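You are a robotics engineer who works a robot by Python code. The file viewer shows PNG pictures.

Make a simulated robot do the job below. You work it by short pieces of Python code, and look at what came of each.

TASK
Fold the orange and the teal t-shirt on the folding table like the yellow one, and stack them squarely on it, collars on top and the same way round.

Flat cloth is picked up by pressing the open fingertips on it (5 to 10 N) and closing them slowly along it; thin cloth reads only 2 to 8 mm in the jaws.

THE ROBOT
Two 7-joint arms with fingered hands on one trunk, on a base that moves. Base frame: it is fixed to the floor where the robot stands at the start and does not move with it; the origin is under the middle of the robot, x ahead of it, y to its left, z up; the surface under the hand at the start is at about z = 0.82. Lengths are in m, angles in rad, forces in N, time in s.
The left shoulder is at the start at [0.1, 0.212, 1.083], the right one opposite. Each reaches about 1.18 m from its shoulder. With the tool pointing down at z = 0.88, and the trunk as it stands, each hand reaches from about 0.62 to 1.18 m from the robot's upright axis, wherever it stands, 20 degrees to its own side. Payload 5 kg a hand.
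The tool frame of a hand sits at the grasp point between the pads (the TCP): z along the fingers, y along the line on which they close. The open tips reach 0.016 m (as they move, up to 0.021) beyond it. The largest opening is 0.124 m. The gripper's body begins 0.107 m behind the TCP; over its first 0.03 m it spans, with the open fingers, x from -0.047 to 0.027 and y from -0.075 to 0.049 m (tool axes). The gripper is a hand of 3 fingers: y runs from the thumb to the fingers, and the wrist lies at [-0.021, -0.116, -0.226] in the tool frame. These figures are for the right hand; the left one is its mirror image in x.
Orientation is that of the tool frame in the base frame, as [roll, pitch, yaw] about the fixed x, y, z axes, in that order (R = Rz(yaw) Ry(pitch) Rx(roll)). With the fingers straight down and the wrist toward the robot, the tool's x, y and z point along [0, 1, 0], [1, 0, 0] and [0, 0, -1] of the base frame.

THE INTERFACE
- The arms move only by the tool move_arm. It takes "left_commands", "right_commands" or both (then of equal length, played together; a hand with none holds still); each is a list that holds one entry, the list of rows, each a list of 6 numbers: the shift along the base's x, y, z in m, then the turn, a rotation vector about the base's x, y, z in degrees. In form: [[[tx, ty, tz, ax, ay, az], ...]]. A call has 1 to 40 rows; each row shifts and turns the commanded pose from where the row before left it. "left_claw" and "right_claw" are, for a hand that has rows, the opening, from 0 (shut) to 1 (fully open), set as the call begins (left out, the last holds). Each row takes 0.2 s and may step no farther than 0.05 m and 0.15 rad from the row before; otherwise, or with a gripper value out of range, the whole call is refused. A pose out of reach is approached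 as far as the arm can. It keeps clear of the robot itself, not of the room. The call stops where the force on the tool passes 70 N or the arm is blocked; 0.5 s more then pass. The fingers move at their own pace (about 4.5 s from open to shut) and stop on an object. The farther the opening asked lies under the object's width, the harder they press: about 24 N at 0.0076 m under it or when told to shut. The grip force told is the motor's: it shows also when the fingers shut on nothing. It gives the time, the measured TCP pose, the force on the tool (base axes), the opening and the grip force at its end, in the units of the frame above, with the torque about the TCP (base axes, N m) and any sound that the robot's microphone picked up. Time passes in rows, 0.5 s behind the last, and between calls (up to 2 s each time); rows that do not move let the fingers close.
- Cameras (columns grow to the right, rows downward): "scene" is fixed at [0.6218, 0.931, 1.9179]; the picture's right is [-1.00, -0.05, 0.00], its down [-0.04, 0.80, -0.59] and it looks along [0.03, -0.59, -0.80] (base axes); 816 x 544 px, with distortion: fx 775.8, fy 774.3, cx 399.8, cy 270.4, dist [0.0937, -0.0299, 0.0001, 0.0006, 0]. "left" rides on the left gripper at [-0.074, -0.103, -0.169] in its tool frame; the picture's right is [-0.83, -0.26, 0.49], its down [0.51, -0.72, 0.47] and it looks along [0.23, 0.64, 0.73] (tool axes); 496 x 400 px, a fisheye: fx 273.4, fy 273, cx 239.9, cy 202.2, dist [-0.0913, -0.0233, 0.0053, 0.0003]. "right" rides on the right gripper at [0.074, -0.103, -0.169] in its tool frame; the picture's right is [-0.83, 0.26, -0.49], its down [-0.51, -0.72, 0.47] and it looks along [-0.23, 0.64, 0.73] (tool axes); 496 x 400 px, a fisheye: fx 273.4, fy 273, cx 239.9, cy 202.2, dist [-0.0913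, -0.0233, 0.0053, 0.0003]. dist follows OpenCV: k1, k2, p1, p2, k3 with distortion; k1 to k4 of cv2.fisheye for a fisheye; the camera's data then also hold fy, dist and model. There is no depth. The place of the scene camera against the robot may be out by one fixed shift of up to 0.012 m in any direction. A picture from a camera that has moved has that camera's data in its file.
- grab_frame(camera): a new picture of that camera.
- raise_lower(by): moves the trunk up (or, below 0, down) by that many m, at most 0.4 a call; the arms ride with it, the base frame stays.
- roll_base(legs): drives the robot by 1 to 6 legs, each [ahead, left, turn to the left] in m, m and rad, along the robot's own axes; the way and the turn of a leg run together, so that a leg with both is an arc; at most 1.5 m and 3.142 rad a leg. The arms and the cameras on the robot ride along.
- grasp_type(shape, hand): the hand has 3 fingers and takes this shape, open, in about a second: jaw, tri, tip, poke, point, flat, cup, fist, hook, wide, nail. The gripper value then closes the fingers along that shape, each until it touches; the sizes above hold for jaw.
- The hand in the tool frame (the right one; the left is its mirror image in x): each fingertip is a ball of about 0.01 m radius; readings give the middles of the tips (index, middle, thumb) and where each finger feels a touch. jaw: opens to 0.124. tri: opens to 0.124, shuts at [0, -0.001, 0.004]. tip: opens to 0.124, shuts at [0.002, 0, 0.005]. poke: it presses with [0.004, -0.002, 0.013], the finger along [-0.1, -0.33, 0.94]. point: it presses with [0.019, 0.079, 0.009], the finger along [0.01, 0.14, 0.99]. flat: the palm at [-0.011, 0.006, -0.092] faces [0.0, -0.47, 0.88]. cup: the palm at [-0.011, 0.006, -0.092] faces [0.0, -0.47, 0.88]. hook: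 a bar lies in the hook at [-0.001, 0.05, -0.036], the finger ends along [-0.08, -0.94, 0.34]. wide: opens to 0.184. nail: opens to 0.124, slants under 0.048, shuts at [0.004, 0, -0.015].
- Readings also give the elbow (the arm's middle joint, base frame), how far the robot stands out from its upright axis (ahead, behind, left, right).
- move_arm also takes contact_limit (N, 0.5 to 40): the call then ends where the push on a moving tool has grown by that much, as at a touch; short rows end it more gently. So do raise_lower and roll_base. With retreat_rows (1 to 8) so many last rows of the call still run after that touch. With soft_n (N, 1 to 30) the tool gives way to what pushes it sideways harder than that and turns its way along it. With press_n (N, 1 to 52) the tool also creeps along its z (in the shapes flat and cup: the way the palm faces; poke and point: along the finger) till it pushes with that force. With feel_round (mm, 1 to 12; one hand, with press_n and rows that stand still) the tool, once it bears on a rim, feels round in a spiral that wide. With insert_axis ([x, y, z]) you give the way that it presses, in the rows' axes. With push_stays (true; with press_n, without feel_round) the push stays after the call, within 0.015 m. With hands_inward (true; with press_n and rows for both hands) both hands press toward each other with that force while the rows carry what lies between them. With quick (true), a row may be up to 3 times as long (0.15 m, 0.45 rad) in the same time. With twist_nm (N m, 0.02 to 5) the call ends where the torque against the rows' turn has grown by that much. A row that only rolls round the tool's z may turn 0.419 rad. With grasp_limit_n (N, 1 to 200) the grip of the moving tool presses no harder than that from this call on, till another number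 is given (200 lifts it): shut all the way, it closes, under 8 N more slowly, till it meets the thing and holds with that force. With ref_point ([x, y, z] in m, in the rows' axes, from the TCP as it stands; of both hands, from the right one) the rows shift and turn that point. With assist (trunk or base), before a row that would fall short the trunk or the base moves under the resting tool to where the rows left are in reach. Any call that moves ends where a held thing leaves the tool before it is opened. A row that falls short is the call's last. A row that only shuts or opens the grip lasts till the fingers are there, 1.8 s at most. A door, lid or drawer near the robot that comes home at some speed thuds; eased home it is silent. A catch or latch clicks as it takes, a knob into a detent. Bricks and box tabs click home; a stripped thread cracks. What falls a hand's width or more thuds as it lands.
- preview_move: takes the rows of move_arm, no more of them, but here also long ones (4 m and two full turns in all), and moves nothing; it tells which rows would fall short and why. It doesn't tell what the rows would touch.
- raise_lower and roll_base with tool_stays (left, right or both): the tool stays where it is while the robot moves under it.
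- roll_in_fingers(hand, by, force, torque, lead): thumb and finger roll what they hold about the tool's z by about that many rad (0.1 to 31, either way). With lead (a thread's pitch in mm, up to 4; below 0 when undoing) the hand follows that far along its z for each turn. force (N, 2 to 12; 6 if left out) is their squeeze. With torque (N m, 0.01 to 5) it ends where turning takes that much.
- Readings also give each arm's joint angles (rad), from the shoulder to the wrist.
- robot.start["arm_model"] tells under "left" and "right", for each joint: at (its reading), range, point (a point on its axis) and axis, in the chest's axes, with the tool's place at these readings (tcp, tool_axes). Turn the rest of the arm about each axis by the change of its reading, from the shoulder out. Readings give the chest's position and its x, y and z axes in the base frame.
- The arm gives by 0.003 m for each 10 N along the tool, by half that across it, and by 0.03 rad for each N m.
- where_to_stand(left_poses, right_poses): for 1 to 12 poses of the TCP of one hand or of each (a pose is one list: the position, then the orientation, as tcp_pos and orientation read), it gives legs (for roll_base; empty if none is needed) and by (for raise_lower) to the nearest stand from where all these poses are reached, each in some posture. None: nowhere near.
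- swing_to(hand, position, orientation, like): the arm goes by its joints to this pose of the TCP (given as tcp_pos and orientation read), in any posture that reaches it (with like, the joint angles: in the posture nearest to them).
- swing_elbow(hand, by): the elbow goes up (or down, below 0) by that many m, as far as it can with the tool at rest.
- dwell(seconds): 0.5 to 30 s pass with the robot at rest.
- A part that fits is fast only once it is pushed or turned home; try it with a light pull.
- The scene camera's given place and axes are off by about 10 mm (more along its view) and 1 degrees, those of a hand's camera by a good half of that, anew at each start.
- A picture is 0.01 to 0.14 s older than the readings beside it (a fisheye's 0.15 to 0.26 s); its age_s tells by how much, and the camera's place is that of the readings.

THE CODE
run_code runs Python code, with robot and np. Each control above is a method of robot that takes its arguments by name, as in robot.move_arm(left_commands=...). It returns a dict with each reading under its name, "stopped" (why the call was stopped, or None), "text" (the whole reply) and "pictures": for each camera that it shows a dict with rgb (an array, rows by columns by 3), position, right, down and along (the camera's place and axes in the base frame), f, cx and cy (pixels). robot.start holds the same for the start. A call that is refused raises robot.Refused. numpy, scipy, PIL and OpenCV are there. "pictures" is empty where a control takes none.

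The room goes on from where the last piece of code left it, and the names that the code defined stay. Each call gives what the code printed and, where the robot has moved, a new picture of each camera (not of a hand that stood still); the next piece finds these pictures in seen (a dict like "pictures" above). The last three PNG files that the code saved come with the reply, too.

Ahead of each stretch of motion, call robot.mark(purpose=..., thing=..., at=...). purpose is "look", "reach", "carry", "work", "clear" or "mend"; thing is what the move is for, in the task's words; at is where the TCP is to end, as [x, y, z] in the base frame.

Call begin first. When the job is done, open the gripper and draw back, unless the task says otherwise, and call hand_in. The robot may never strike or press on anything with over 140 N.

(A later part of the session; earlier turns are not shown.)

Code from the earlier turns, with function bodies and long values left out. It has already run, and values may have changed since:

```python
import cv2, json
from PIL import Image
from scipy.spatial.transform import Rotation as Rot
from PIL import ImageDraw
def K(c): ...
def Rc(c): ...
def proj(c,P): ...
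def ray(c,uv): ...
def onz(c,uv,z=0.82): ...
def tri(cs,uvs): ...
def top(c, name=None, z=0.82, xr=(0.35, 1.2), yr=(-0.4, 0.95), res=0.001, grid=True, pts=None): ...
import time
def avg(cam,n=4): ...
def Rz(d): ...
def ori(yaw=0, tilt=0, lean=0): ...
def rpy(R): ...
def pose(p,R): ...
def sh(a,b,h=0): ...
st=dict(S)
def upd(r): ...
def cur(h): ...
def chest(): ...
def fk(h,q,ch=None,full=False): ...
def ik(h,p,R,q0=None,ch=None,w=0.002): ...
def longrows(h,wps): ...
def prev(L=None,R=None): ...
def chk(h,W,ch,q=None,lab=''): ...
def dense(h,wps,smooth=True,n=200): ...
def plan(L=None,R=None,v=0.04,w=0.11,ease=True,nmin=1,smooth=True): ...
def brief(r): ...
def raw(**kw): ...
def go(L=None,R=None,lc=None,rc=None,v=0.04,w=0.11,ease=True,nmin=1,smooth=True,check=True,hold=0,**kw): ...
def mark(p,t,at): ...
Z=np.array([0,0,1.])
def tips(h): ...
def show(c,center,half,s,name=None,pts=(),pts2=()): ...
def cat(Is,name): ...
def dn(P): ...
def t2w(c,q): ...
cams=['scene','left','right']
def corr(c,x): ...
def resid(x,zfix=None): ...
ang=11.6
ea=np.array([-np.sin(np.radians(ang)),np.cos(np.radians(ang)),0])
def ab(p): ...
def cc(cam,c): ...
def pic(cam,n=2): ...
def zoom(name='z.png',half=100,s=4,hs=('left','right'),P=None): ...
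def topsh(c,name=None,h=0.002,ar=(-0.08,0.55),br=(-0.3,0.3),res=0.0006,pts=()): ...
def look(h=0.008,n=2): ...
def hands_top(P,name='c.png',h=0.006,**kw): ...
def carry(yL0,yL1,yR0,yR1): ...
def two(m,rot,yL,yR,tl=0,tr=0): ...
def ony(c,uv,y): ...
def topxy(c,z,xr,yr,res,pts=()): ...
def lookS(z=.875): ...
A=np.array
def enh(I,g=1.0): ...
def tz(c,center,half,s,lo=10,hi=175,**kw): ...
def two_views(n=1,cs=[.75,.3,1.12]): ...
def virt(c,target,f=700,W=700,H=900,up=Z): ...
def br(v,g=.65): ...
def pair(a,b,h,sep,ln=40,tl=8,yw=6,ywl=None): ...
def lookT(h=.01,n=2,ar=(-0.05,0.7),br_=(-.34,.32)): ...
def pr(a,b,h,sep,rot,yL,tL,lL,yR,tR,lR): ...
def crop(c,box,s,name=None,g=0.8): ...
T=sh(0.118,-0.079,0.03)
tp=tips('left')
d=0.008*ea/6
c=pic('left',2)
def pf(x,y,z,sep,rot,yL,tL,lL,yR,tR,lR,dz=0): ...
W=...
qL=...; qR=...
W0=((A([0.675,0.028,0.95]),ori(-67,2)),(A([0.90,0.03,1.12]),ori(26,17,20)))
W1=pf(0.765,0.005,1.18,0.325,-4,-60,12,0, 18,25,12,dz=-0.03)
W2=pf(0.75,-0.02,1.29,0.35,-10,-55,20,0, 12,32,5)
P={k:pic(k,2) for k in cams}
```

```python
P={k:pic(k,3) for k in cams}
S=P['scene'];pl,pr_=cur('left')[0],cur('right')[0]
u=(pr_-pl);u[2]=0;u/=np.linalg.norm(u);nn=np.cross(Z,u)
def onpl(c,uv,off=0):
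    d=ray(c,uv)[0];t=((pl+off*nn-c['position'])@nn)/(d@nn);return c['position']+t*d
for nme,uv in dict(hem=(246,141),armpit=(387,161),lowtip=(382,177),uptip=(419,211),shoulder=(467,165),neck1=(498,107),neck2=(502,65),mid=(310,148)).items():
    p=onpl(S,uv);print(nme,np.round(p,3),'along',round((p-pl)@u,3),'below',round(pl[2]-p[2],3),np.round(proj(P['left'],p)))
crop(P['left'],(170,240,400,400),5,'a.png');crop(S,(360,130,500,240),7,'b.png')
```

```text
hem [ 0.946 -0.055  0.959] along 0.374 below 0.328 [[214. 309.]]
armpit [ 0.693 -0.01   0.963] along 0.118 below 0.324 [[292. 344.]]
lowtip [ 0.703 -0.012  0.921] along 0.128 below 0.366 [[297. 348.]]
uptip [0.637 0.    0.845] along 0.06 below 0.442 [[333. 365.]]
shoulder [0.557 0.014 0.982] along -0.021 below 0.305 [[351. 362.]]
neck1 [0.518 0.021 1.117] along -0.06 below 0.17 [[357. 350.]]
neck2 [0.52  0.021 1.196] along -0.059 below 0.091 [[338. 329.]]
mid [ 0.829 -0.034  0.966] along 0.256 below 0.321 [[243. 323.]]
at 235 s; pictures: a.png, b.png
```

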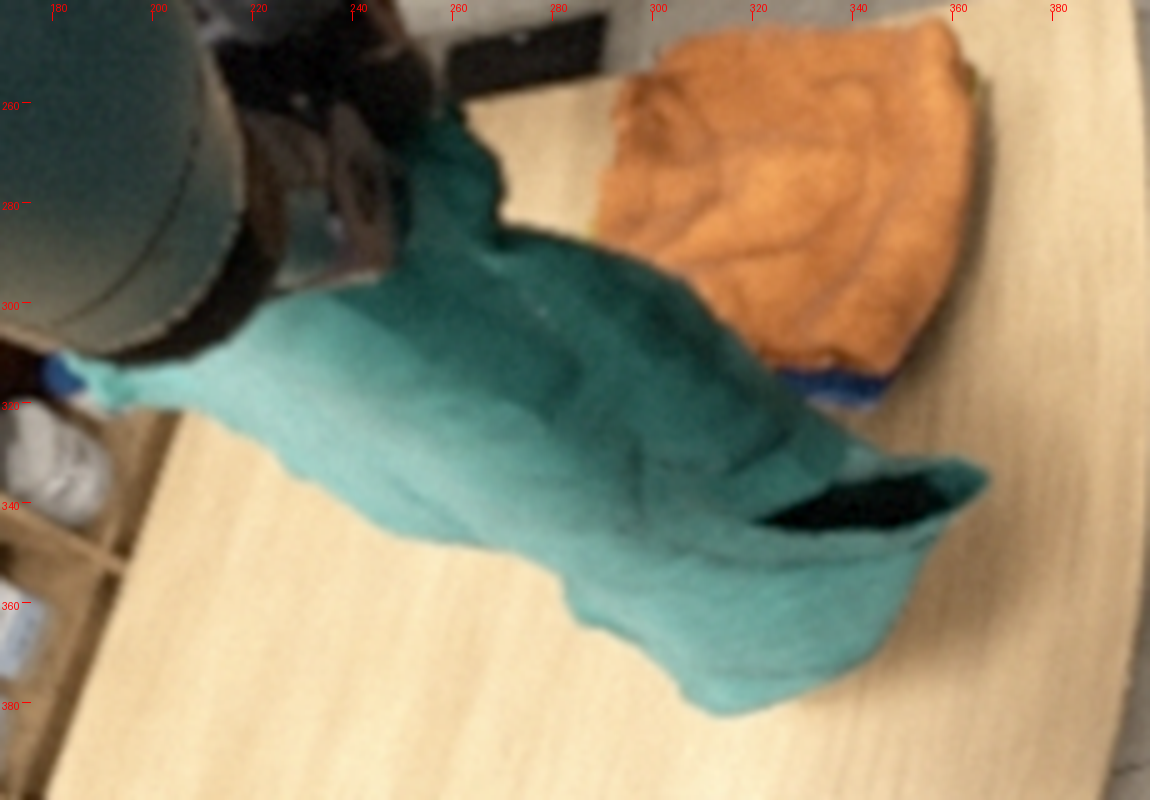

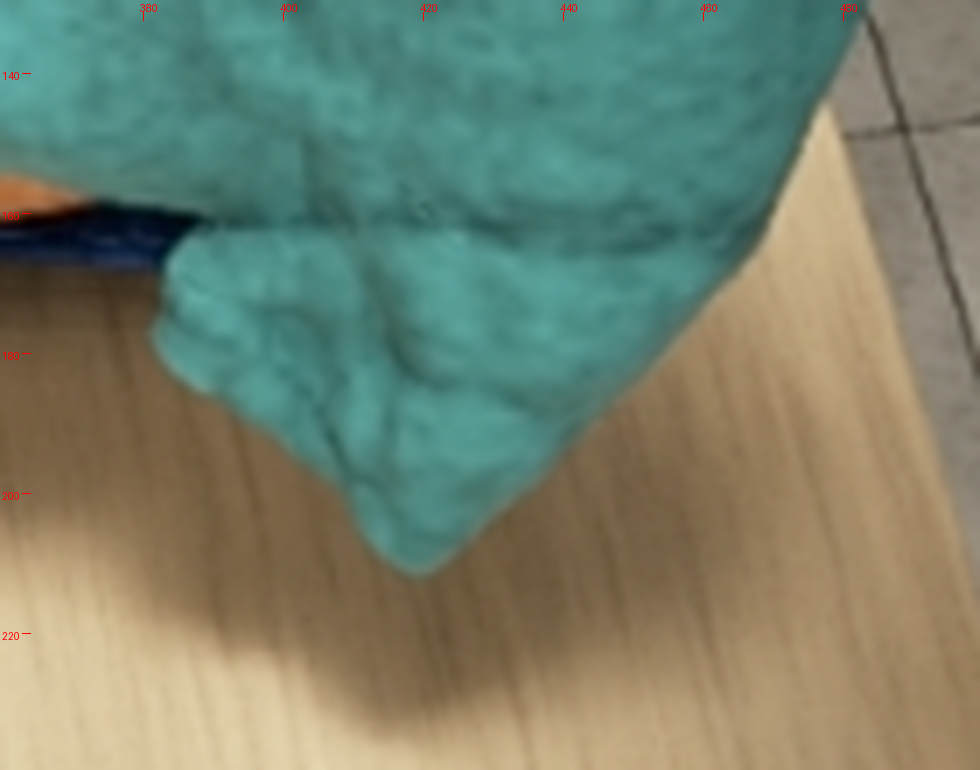

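```python
rot=-10;uu=A([np.cos(np.radians(rot)),np.sin(np.radians(rot)),0]);nn=np.cross(Z,uu)
C0=A([0.738,-0.018,0.82])
def lay(s,h,yL,tL,yR,tR,lR=3,sep=0.346):
    m=C0+s*nn+h*Z;return pf(*m,sep,rot,yL,tL,0,yR,tR,lR)
WL=[lay(-0.025,0.448,-55,18,12,32,5),lay(0.01,0.422,-55,16,12,31,5),lay(0.09,0.38,-56,14,14,30,4),
    lay(0.2,0.28,-59,8,18,29,2),lay(0.30,0.175,-63,3,23,30,0),lay(0.372,0.095,-68,0,27,32,0)]
prev([w[0] for w in WL],[w[1] for w in WL])
mark('work','teal t-shirt (lay it down back up)',WL[-1][0][0])
go(L=[w[0] for w in WL[:3]],R=[w[1] for w in WL[:3]],v=0.022)
P={k:pic(k,2) for k in cams}
crop(P['scene'],(170,0,570,300),3,'a.png')
```

```text
every row is in reach
left fingertips at the last pose, as now bent (base frame): [[0.628, 0.371, 0.91], [0.649, 0.379, 0.91], [0.632, 0.39, 0.911]]
right fingertips at the last pose, as now bent (base frame): [[0.972, 0.334, 0.912], [0.987, 0.308, 0.912], [0.97, 0.316, 0.907]]
rows 10
t 237.1 stopped None
  left [0.5838, 0.1009, 1.1994] F [1.5, -0.4, -0.5] w 0.0 gf 24.1 q [1.957, 1.122, -1.272, 2.253, 1.574, -0.915, 0.211] el [0.299, 0.6281, 1.2858]
  right [0.9248, 0.0422, 1.1981] F [-1.4, -1.3, -0.9] w 0.0 gf 24.0 q [1.82, 0.489, -1.237, 1.614, 0.56, -1.012, 1.004] el [0.4959, -0.4061, 1.2241]
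   | left joints allow a turn about the tool's z of: [3.316, -2.443]
   | right joints allow a turn about the tool's z of: [2.443, -3.316]
at 239 s; pictures: scene, right, left, a.png
```

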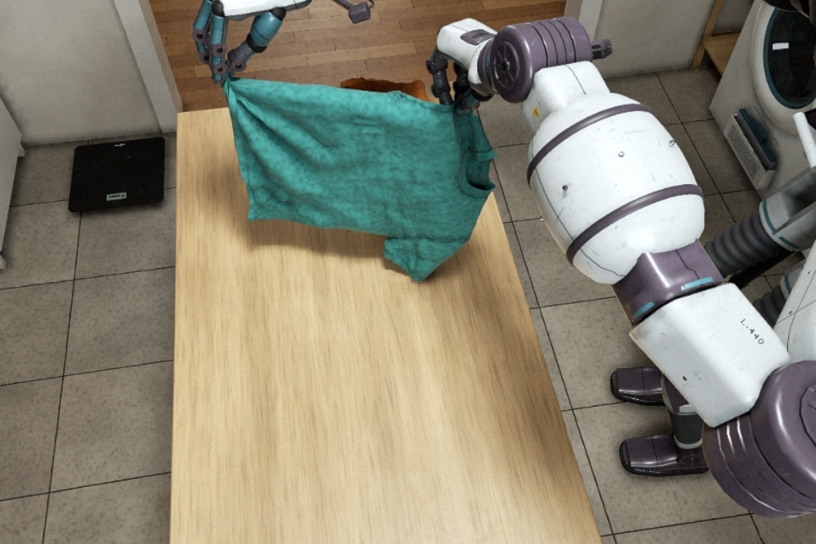

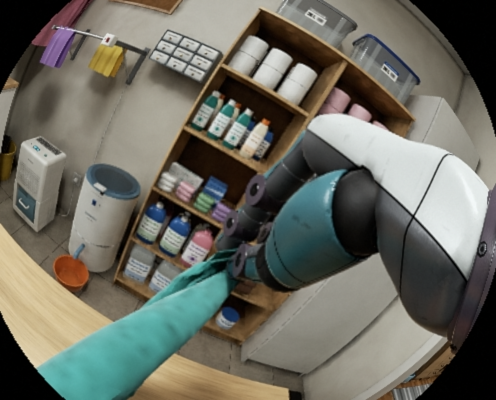

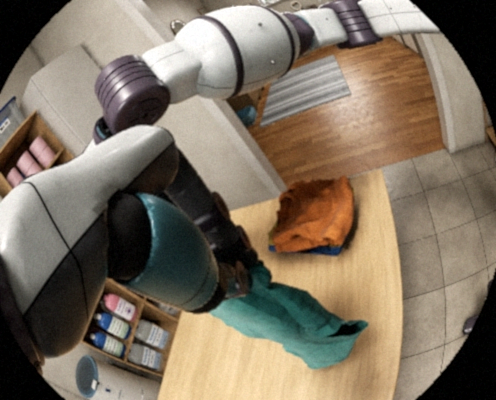

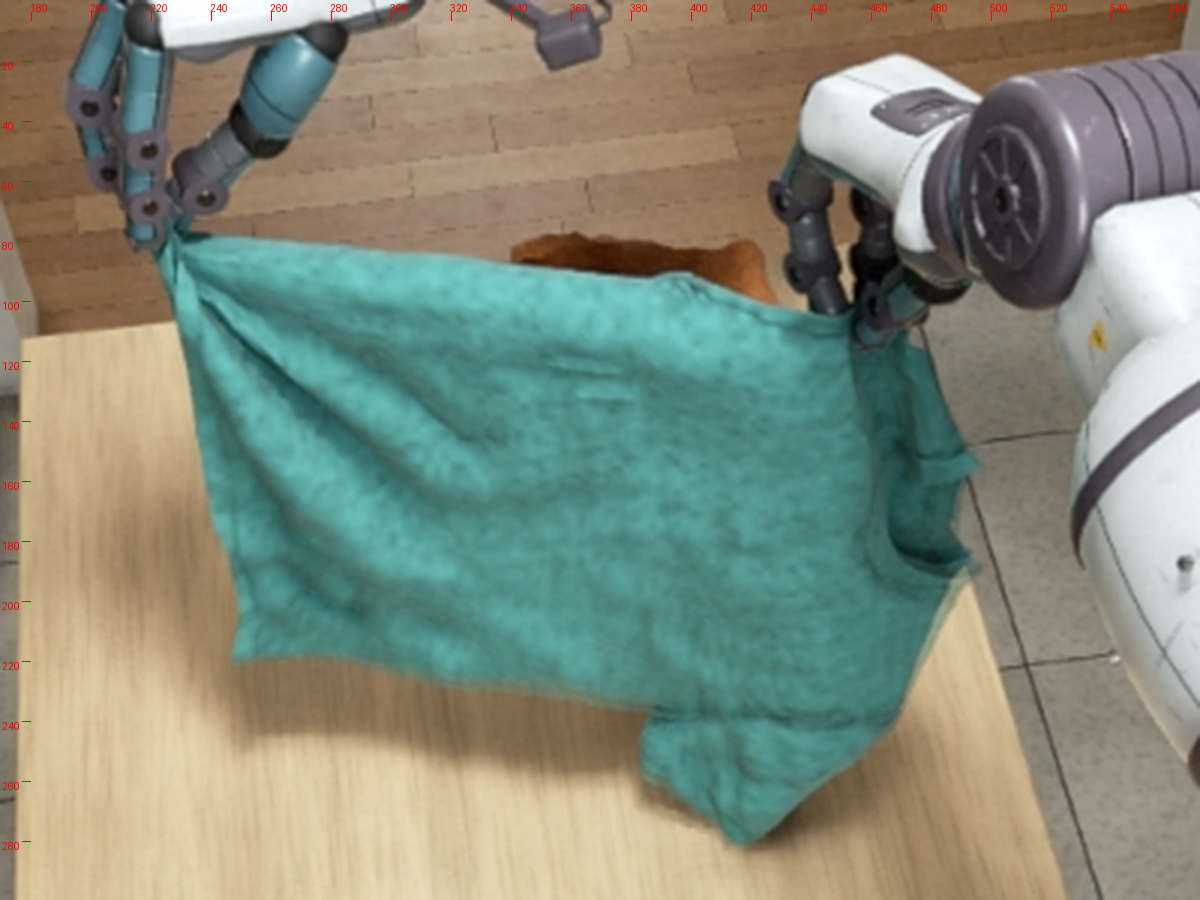

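```python
P={k:pic(k,3) for k in cams}
S=P['scene']
for nme,uv in dict(tip=(418,281),low=(385,257),hem=(248,220)).items():
    for z in (0.82,0.84,0.86,0.88,0.9):
        p=np.ravel(onz(S,uv,z));print(nme,np.round(p,3),np.round(proj(P['left'],p)))
crop(P['left'],(190,250,400,400),5,'a.png');crop(S,(360,200,500,310),7,'b.png')
```

```text
tip [0.635 0.141 0.82 ] [[316. 367.]]
tip [0.634 0.156 0.84 ] [[310. 372.]]
tip [0.634 0.17  0.86 ] [[304. 378.]]
tip [0.634 0.184 0.88 ] [[298. 384.]]
tip [0.634 0.199 0.9  ] [[291. 390.]]
low [0.695 0.09  0.82 ] [[297. 341.]]
low [0.694 0.105 0.84 ] [[292. 346.]]
low [0.693 0.121 0.86 ] [[286. 350.]]
low [0.692 0.136 0.88 ] [[280. 356.]]
low [0.69  0.151 0.9  ] [[273. 361.]]
hem [0.956 0.011 0.82 ] [[220. 295.]]
hem [0.95  0.028 0.84 ] [[215. 298.]]
hem [0.944 0.045 0.86 ] [[210. 301.]]
hem [0.938 0.061 0.88 ] [[204. 304.]]
hem [0.932 0.078 0.9  ] [[197. 307.]]
at 239 s; pictures: a.png, b.png
```

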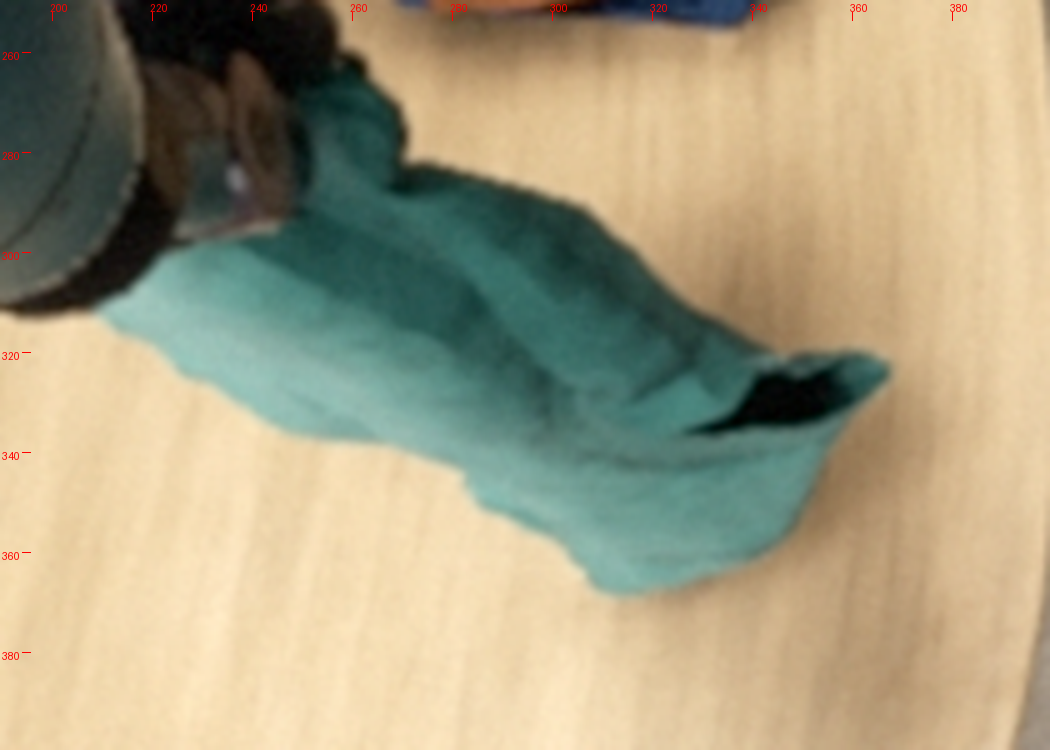

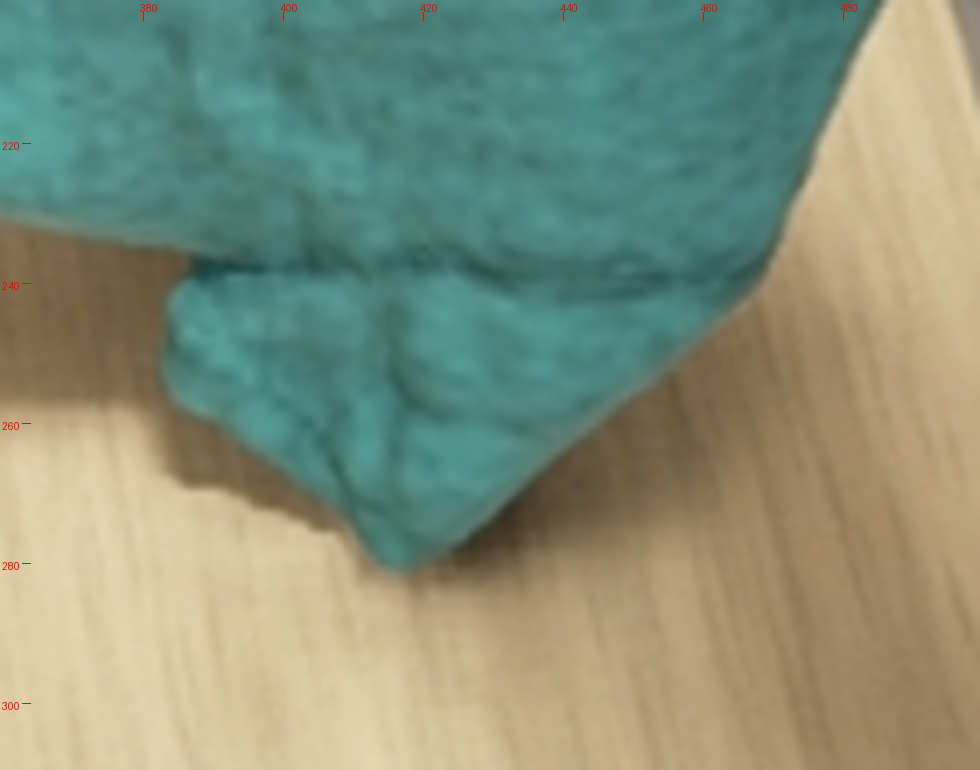

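```python
import matplotlib
def simchain(way,mu=0.4,cb=0.025,ks=3.0,T=None,drag=1.5,rest=33):
    N=21;L=0.405;l=L/(N-1);root=15
    wd=np.where(np.arange(N)<=root,1.0,np.linspace(0.36,0.08,N-root).tolist()[0:1]*root+np.linspace(0.36,0.1,N-root).tolist())
    m=wd*l
    kb=9.81*cb**3*np.minimum(wd[1:-1],wd[2:])/l;kb[root-1:]*=ks
    th0=np.zeros(N-2);th0[root-1]=np.radians(rest)
    way=np.array(way,float);tw=np.arange(len(way))*0.2
    x=np.c_[np.full(N,way[0,0]),way[0,1]+0.03-np.arange(N)*l];v=np.zeros((N,2));dt=2e-4;hp=x[0].copy();hq=hp.copy();ke=2500*l*np.minimum(wd[:-1],wd[1:])/l/l*0.02*20
    out=[];t=-1.5;k=0
    while t<(T or tw[-1]+0.8):
        tg=np.array([np.interp(t,tw,way[:,0]),np.interp(t,tw,way[:,1])+(0.03*min(1,max(0,(-t-0.4)/0.5)))])
        hq+=(tg-hq)*dt/0.06;hp+=(hq-hp)*dt/0.06
        e=np.diff(x,axis=0);ln=np.hypot(*e.T);d=e/ln[:,None];nr=np.c_[-d[:,1],d[:,0]]
        F=np.zeros((N,2));F[:,1]-=9.81*m
        f=((ke*(ln-l)+0.0002*ke*((np.diff(v,axis=0)*d).sum(1))))[:,None]*d;F[:-1]+=f;F[1:]-=f
        th=np.arctan2(d[:-1,0]*d[1:,1]-d[:-1,1]*d[1:,0],(d[:-1]*d[1:]).sum(1))
        om=(np.diff(v,axis=0)*nr).sum(1)/ln;tq=kb*(th-th0+0.01*np.diff(om))
        g1=nr[:-1]/ln[:-1,None]*tq[:,None];g2=nr[1:]/ln[1:,None]*tq[:,None]
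        F[:-2]-=g1;F[1:-1]+=g1+g2;F[2:]-=g2
        F-=m[:,None]*v*(drag+(6 if t<-0.1 else 0))
        v+=F/m[:,None]*dt
        hit=x[:,1]+v[:,1]*dt<0;dv=np.where(hit,(-x[:,1]/dt-v[:,1]),0);v[:,1]+=dv
        v[:,0]-=np.sign(v[:,0])*np.minimum(np.abs(v[:,0]),mu*np.maximum(dv,0))
        v[0]=(hp-x[0])/dt;x+=v*dt;t+=dt;k+=1
        if t>-0.01 and k%1000==0: out.append(x.copy())
    return out
def drawchain(outs,name):
    I=Image.new('RGB',(1500,330*((len(outs)+2)//3)),'white');D=ImageDraw.Draw(I)
    for j,(lab,o) in enumerate(outs):
        ox,oy=400+500*(j%3),310+330*(j//3);D.text((ox-390,oy-300),lab,fill='black');D.line([ox-390,oy,ox+90,oy],fill='gray');D.line([ox,oy,ox,oy+10],fill='red')
        for i,x in enumerate(o): D.line([(ox-p[0]*700,oy-p[1]*700) for p in x],fill=(int(255*i/len(o)),0,int(255*(1-i/len(o)))),width=3 if i==len(o)-1 else 1)
    I.save(name)
slow=[(0.09,0.38),(0.07,0.395),(0.03,0.40),(-0.01,0.40),(-0.03,0.395),(-0.03,0.39),(0.0,0.38),(0.04,0.372),(0.08,0.36),(0.12,0.335),(0.155,0.305),(0.19,0.275),(0.225,0.24),(0.26,0.205),(0.295,0.17),(0.33,0.135),(0.36,0.105),(0.372,0.095)]
fast=[(0.09,0.38),(0.07,0.393),(0.03,0.398),(-0.015,0.395),(-0.05,0.385),(0.05,0.365),(0.17,0.30),(0.27,0.205),(0.34,0.13),(0.372,0.095)]
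import time;t0=time.time()
outs=[('slow mu%.1f'%mu,simchain(slow,mu)) for mu in (0.3,0.5)]+[('fast mu%.1f'%mu,simchain(fast,mu)) for mu in (0.3,0.5)]+[('fast stiff mu%.1f'%mu,simchain(fast,mu,cb=0.035,ks=5,rest=28)) for mu in (0.3,0.5)]
print(time.time()-t0);drawchain(outs,'a.png')
```

```text
Traceback (most recent call last):
  File "code83", line 1, in <module>
    import matplotlib
ModuleNotFoundError: No module named 'matplotlib'
at 239 s; pictures: none, as the robot has not moved
```

```python
def simchain(way,mu=0.4,cb=0.025,ks=3.0,T=None,drag=1.5,rest=33):
    N=21;L=0.405;l=L/(N-1);root=15
    wd=np.r_[np.ones(root+1),np.linspace(0.34,0.1,N-root-1)]
    m=wd*l
    kb=9.81*cb**3*np.minimum(wd[1:-1],wd[2:])/l;kb[root-1:]*=ks
    th0=np.zeros(N-2);th0[root-1]=np.radians(rest)
    way=np.array(way,float);tw=np.arange(len(way))*0.2
    x=np.c_[np.full(N,way[0,0]),way[0,1]+0.03-np.arange(N)*l];v=np.zeros((N,2));dt=2e-4;hp=x[0].copy();hq=hp.copy();ke=np.minimum(m[:-1],m[1:])*2e6
    out=[];t=-1.5;k=0
    while t<(T or tw[-1]+0.8):
        tg=np.array([np.interp(t,tw,way[:,0]),np.interp(t,tw,way[:,1])+(0.03*min(1,max(0,(-t-0.4)/0.5)))])
        hq+=(tg-hq)*dt/0.06;hp+=(hq-hp)*dt/0.06
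        e=np.diff(x,axis=0);ln=np.hypot(*e.T);d=e/ln[:,None];nr=np.c_[-d[:,1],d[:,0]]
        F=np.zeros((N,2));F[:,1]-=9.81*m;dvv=np.diff(v,axis=0)
        f=((ke*(ln-l)+0.0002*ke*((dvv*d).sum(1))))[:,None]*d;F[:-1]+=f;F[1:]-=f
        th=np.arctan2(d[:-1,0]*d[1:,1]-d[:-1,1]*d[1:,0],(d[:-1]*d[1:]).sum(1))
        om=(dvv*nr).sum(1)/ln;tq=kb*(th-th0+0.01*np.diff(om))
        g1=nr[:-1]/ln[:-1,None]*tq[:,None];g2=nr[1:]/ln[1:,None]*tq[:,None]
        F[:-2]-=g1;F[1:-1]+=g1+g2;F[2:]-=g2
        F-=m[:,None]*v*(drag+(6 if t<-0.1 else 0))
        v+=F/m[:,None]*dt
        hit=x[:,1]+v[:,1]*dt<0;dv=np.where(hit,(-x[:,1]/dt-v[:,1]),0);v[:,1]+=dv
        v[:,0]-=np.sign(v[:,0])*np.minimum(np.abs(v[:,0]),mu*np.maximum(dv,0))
        v[0]=(hp-x[0])/dt;x+=v*dt;t+=dt;k+=1
        if t>-0.01 and k%500==0: out.append(x.copy())
    return out
def drawchain(outs,name):
    I=Image.new('RGB',(1500,330*((len(outs)+2)//3)),'white');D=ImageDraw.Draw(I)
    for j,(lab,o) in enumerate(outs):
        ox,oy=400+500*(j%3),310+330*(j//3);D.text((ox-390,oy-300),lab,fill='black');D.line([ox-390,oy,ox+90,oy],fill='gray');D.line([ox,oy,ox,oy+10],fill='red')
        for i,x in enumerate(o): D.line([(ox-p[0]*700,oy-p[1]*700) for p in x],fill=(int(255*i/len(o)),0,int(255*(1-i/len(o)))),width=3 if i==len(o)-1 else 1)
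    I.save(name)
slow=[(0.09,0.38),(0.07,0.395),(0.03,0.40),(-0.01,0.40),(-0.03,0.395),(-0.03,0.39),(0.0,0.38),(0.04,0.372),(0.08,0.36),(0.12,0.335),(0.155,0.305),(0.19,0.275),(0.225,0.24),(0.26,0.205),(0.295,0.17),(0.33,0.135),(0.36,0.105),(0.372,0.095)]
fast=[(0.09,0.38),(0.07,0.393),(0.03,0.398),(-0.015,0.395),(-0.05,0.385),(0.05,0.365),(0.17,0.30),(0.27,0.205),(0.34,0.13),(0.372,0.095)]
t0=time.time()
outs=[('slow mu%.1f'%mu,simchain(slow,mu)) for mu in (0.3,0.5)]+[('fast mu%.1f'%mu,simchain(fast,mu)) for mu in (0.3,0.5)]+[('fast stiff mu%.1f'%mu,simchain(fast,mu,cb=0.035,ks=5,rest=28)) for mu in (0.3,0.5)]
print(time.time()-t0);drawchain(outs,'a.png')
```

```text
7.849950075149536
at 239 s; pictures: a.png
```

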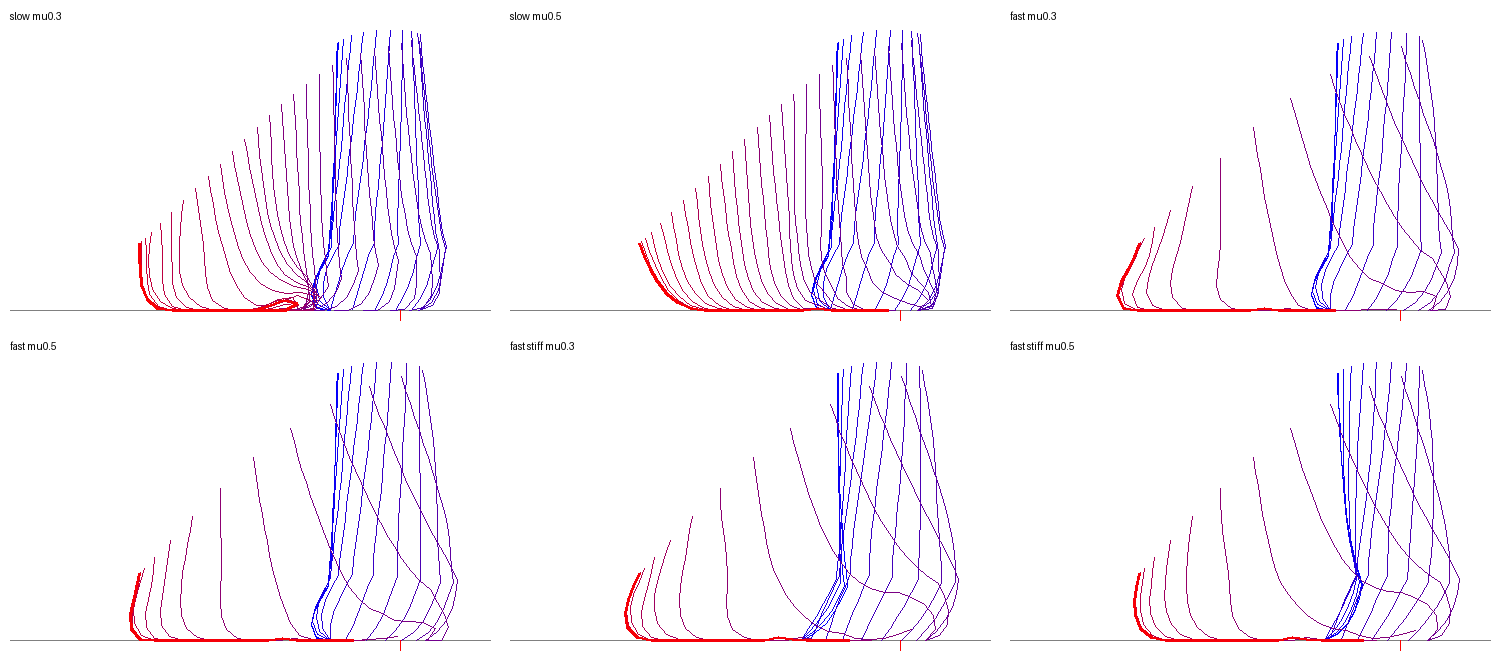

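```python
mid=[(0.09,0.38),(0.075,0.393),(0.04,0.398),(0.0,0.395),(-0.035,0.385),(0.06,0.362),(0.16,0.305),(0.225,0.25),(0.272,0.205),(0.31,0.167),(0.342,0.135),(0.365,0.11),(0.378,0.097)]
outs=[('mu%.1f cb%.3f ks%d r%d'%a,simchain(mid,a[0],cb=a[1],ks=a[2],rest=a[3])) for a in [(0.2,.025,3,33),(0.4,.025,3,40),(0.6,.02,2,45),(0.2,.035,5,30),(0.3,.035,10,35),(0.5,.035,5,40)]]
drawchain(outs,'a.png')
```

```text
at 239 s; pictures: a.png
```

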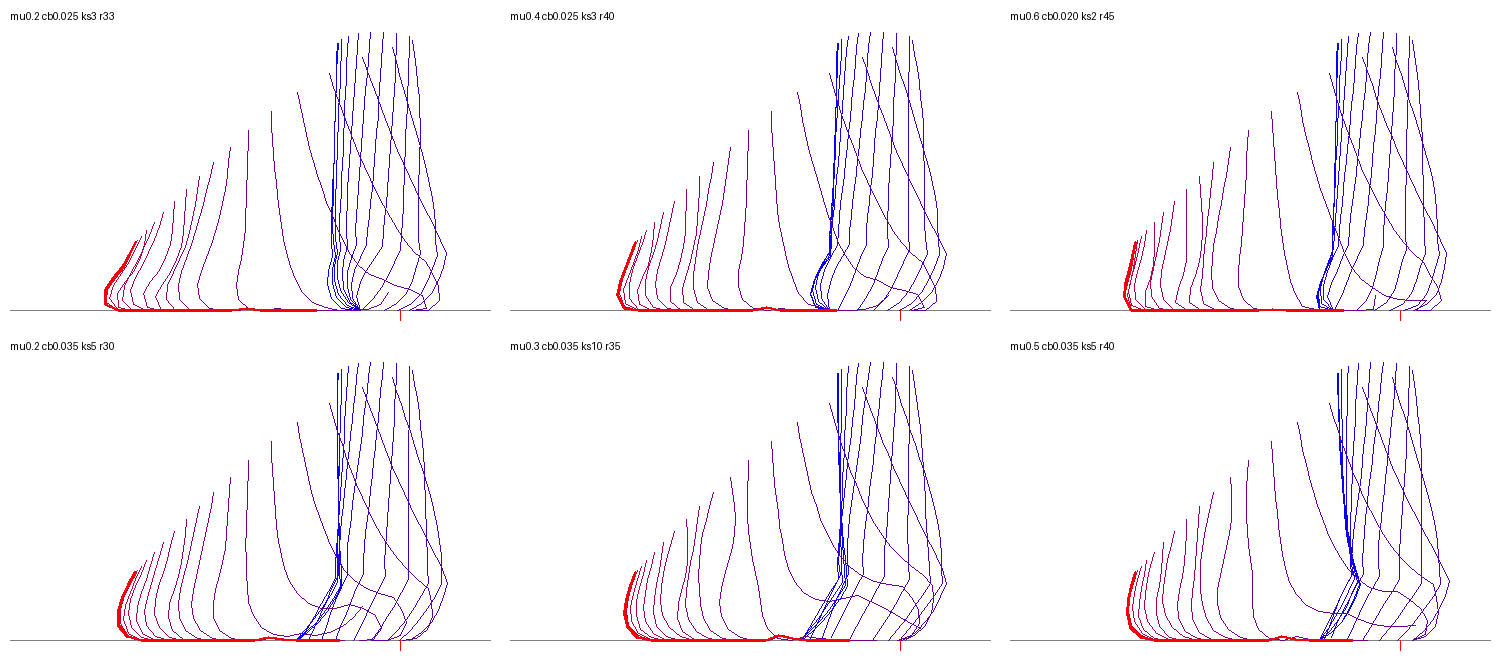

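```python
mid=[(0.09,0.38),(0.075,0.393),(0.04,0.398),(0.0,0.395),(-0.04,0.385),(0.05,0.358),(0.125,0.29),(0.175,0.25),(0.21,0.225),(0.225,0.215)]
outs=[('mu%.1f cb%.3f ks%d r%d'%a,simchain(mid,a[0],cb=a[1],ks=a[2],rest=a[3])) for a in [(0.2,.025,3,33),(0.4,.025,3,40),(0.6,.02,2,45),(0.2,.035,5,30),(0.3,.035,10,35),(0.5,.035,5,40)]]
drawchain(outs,'a.png')
def rows_from(h,poses):
    p,R=cur(h);out=[]
    for p2,R2 in poses:
        out.append(list(p2-p)+list(Rot.from_matrix(R2@R.T).as_rotvec(degrees=True)));p,R=p2,R2
    return out
def lay2(s,h,sep=0.342):
    f=np.clip((0.38-h)/(0.38-0.095),0,1);return lay(s,h,-56-12*f,14-14*f,14+13*f,30+2*f,4-4*f,sep)
WS=[lay2(*w) for w in mid[1:]]
cL=rows_from('left',[w[0] for w in WS]);cR=rows_from('right',[w[1] for w in WS])
print(np.round(cL,3),np.round(cR,3));print(robot.preview_move(left_commands=[cL],right_commands=[cR])['text'])
```

```text
[[-1.000e-03 -1.500e-02  1.400e-02  1.070e-01  7.200e-02 -9.100e-02]
 [-6.000e-03 -3.400e-02  5.000e-03  0.000e+00  0.000e+00  0.000e+00]
 [-7.000e-03 -3.900e-02 -3.000e-03  0.000e+00  0.000e+00  0.000e+00]
 [-7.000e-03 -3.900e-02 -1.000e-02  0.000e+00  0.000e+00  0.000e+00]
 [ 1.600e-02  8.900e-02 -2.700e-02  9.010e-01  5.970e-01 -9.260e-01]
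 [ 1.300e-02  7.400e-02 -6.800e-02  2.844e+00  1.753e+00 -2.862e+00]
 [ 9.000e-03  4.900e-02 -4.000e-02  1.712e+00  9.640e-01 -1.684e+00]
 [ 6.000e-03  3.400e-02 -2.500e-02  1.084e+00  5.770e-01 -1.053e+00]
 [ 3.000e-03  1.500e-02 -1.000e-02  4.370e-01  2.250e-01 -4.210e-01]] [[-0.005 -0.016  0.015 -0.147  0.192  0.363]
 [-0.006 -0.034  0.005  0.     0.     0.   ]
 [-0.007 -0.039 -0.003  0.     0.     0.   ]
 [-0.007 -0.039 -0.01   0.     0.     0.   ]
 [ 0.016  0.089 -0.027 -0.22  -0.216  0.849]
 [ 0.013  0.074 -0.068 -0.653 -0.692  2.619]
 [ 0.009  0.049 -0.04  -0.365 -0.423  1.537]
 [ 0.006  0.034 -0.025 -0.22  -0.27   0.96 ]
 [ 0.003  0.015 -0.01  -0.086 -0.109  0.384]]
every row is in reach
left fingertips at the last pose, as now bent (base frame): [[0.605, 0.225, 1.031], [0.626, 0.235, 1.031], [0.607, 0.244, 1.03]]
right fingertips at the last pose, as now bent (base frame): [[0.945, 0.188, 1.034], [0.958, 0.161, 1.033], [0.942, 0.171, 1.029]]
at 239 s; pictures: scene, a.png
```

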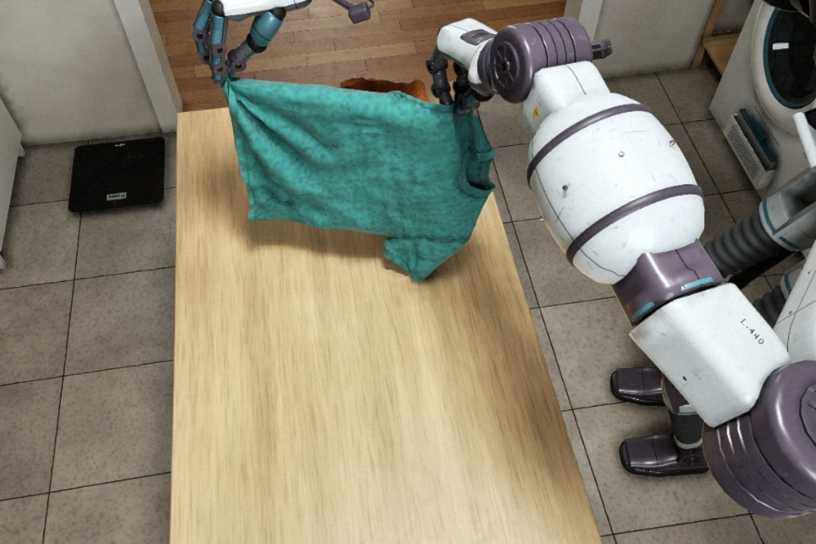

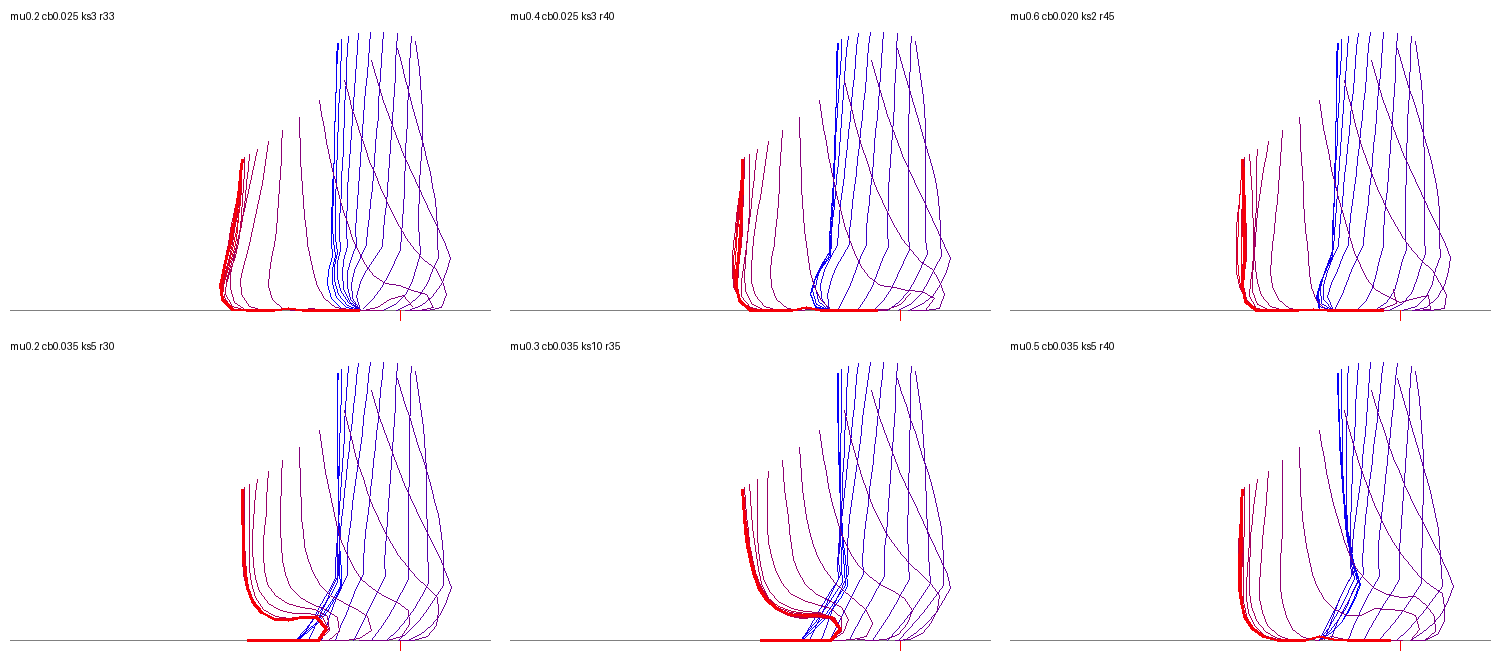

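```python
mid=[(0.09,0.38),(0.075,0.393),(0.04,0.398),(0.0,0.395),(-0.04,0.385),(0.065,0.362),(0.17,0.295),(0.225,0.235),(0.258,0.207),(0.272,0.197)]
WS=[lay2(*w) for w in mid[1:]]
cL=rows_from('left',[w[0] for w in WS]);cR=rows_from('right',[w[1] for w in WS])
t=robot.preview_move(left_commands=[cL],right_commands=[cR])['text'];assert 'fall short' not in t
mark('work','teal t-shirt (sweep it down back up, sleeve trailing)',WS[-1][0][0])
raw(left_commands=[cL],right_commands=[cR],quick=True)
P={k:pic(k,2) for k in cams}
crop(P['scene'],(170,60,570,360),3,'a.png')
cat([Image.fromarray(P[k]['rgb']).resize((992,800),Image.BICUBIC) for k in('left','right')],'b.png')
```

```text
t 241.5 stopped None
  left [0.6164, 0.2798, 1.0171] F [1.3, -0.1, -0.6] w 0.0 gf 24.2 q [1.731, 1.314, -1.401, 2.011, 1.852, -0.878, -0.559] el [0.213, 0.6658, 1.2501]
  right [0.9534, 0.2188, 1.0178] F [-0.6, -1.6, -0.7] w 0.0 gf 24.0 q [1.649, 0.161, -1.339, 1.262, 0.284, -0.768, 1.045] el [0.5159, -0.2541, 1.1361]
   | left joints allow a turn about the tool's z of: [2.793, -2.967]
   | right joints allow a turn about the tool's z of: [1.92, -0.524]
at 243 s; pictures: scene, right, left, a.png, b.png
```

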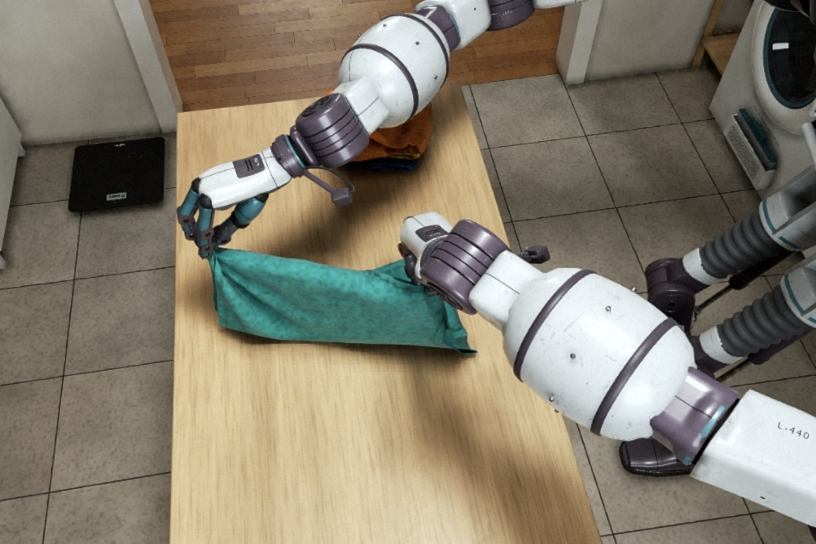

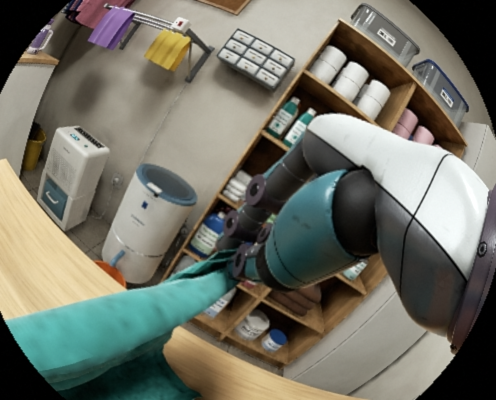

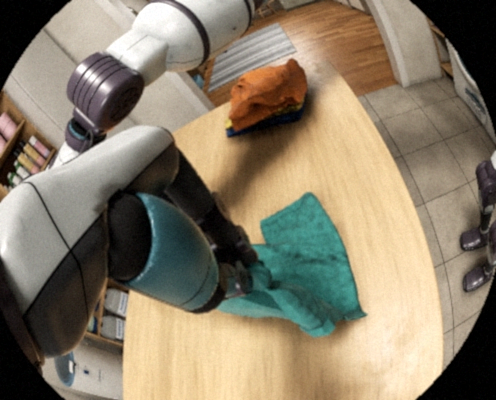

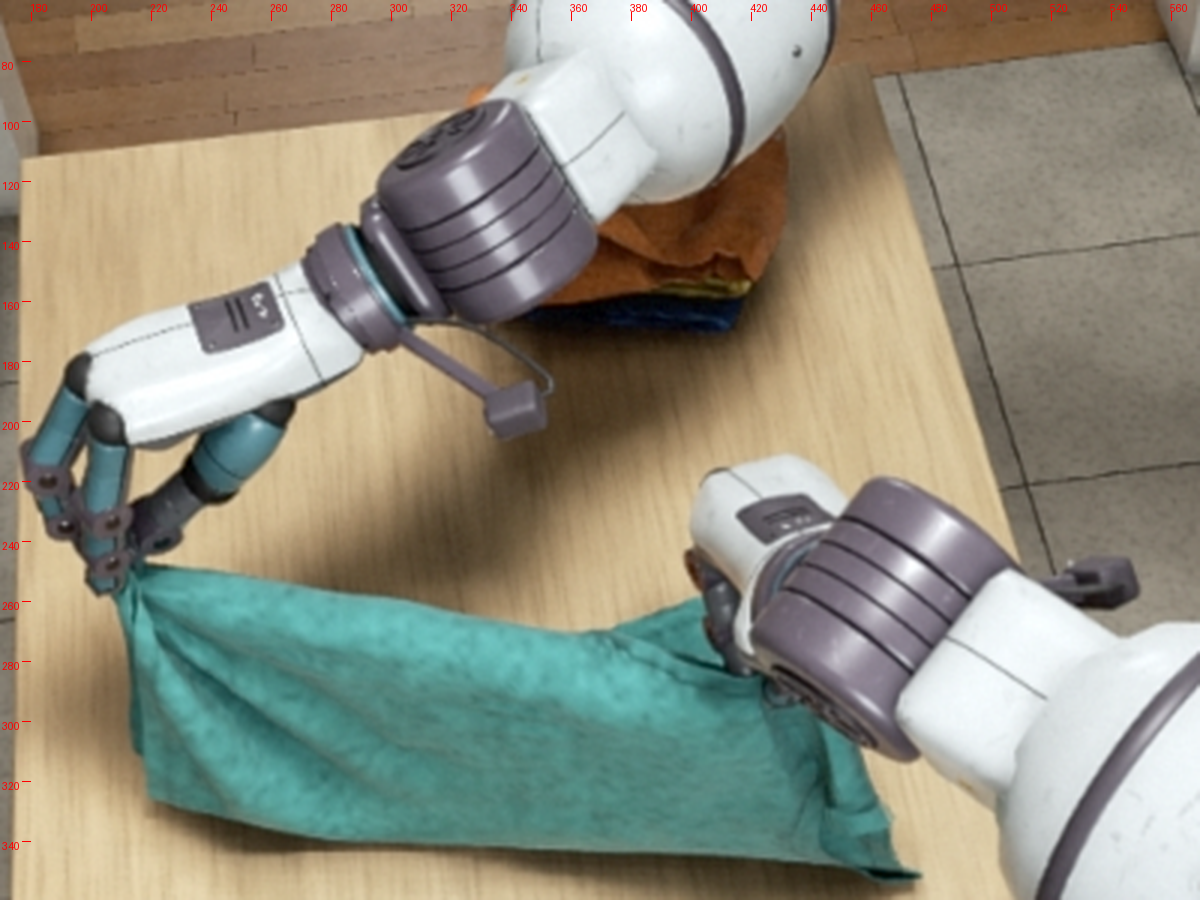

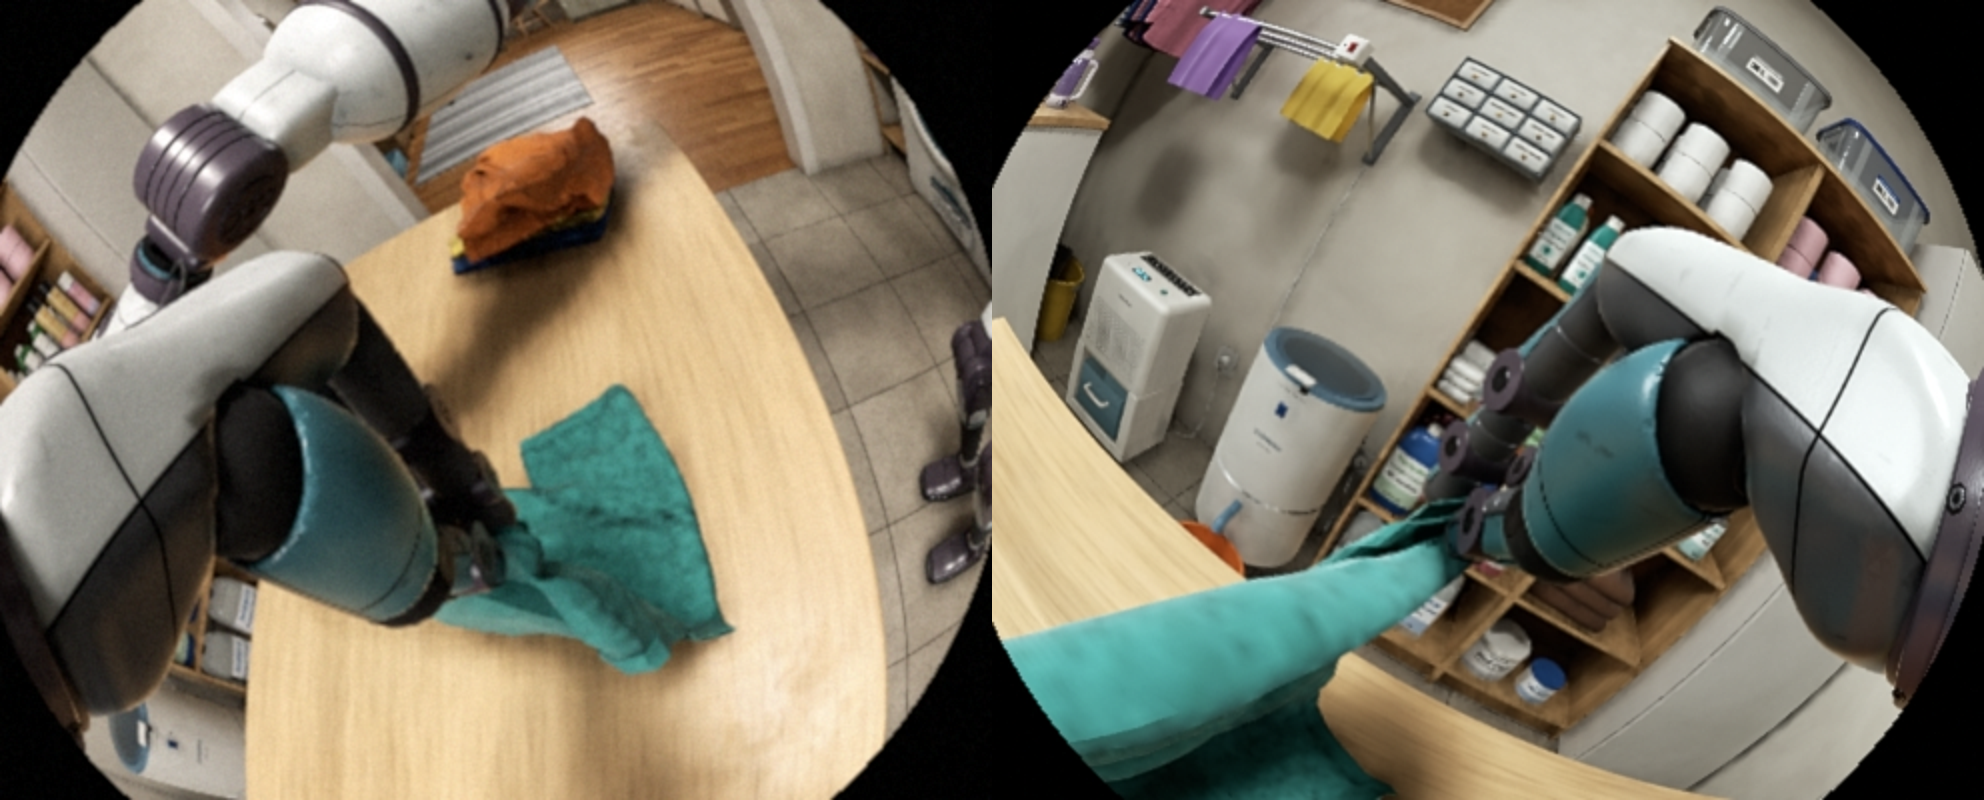

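```python
def sf(u_,s_,h=0): return C0+u_*uu+s_*nn+h*Z
def us(p): d=np.ravel(p)-C0;return np.array([d@uu,d@nn,d[2]])
def topf(c,name=None,h=0.004,ur=(-0.3,0.3),sr=(-0.02,0.5),res=0.0006,pts=(),g=0.85,lines=()):
    Sx=np.arange(sr[1],sr[0],-res);U=np.arange(ur[1],ur[0],-res);SS,UU=np.meshgrid(Sx,U)
    W=C0+UU.reshape(-1,1)*uu+SS.reshape(-1,1)*nn+h*Z
    uv=proj(c,W).astype(np.float32);im=(255*(c['rgb']/255.)**g).astype(np.uint8)
    o=cv2.remap(im,uv[:,0].reshape(SS.shape),uv[:,1].reshape(SS.shape),cv2.INTER_CUBIC)
    I=Image.fromarray(o);D=ImageDraw.Draw(I,'RGBA')
    for b in np.arange(np.ceil(ur[0]*20)/20,ur[1],0.05):
        q=(ur[1]-b)/res;D.line([(0,q),(I.width,q)],fill=(255,255,255,60));D.text((2,q),'%.2f'%b,fill=(255,0,0,255))
    for a in np.arange(np.ceil(sr[0]*20)/20,sr[1],0.05):
        q=(sr[1]-a)/res;D.line([(q,0),(q,I.height)],fill=(255,255,255,60));D.text((q+2,2),'%.2f'%a,fill=(255,0,0,255))
    for p in pts:
        u_,s_,_=us(p);q=(sr[1]-s_)/res;r_=(ur[1]-u_)/res;D.ellipse([q-4,r_-4,q+4,r_+4],outline=(0,0,255,255),width=2)
    for l in lines: D.line([((sr[1]-s_)/res,(ur[1]-u_)/res) for u_,s_ in l],fill=(255,0,255,160))
    if name: I.save(name)
    return I
def lookF(h=0.004,n=2,**kw):
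    P={k:pic(k,n) for k in cams};pts=[cur('left')[0],cur('right')[0]]
    for k,nm in (('scene','a.png'),('left','b.png'),('right','c.png')): topf(P[k],nm,h=h,pts=pts,**kw)
    return P
P=lookF();print(us(cur('left')[0]),us(cur('right')[0]))
```

```text
[-0.17146505  0.27216013  0.1971    ] [0.1710077  0.27060629 0.1978    ]
at 243 s; pictures: a.png, b.png, c.png
```

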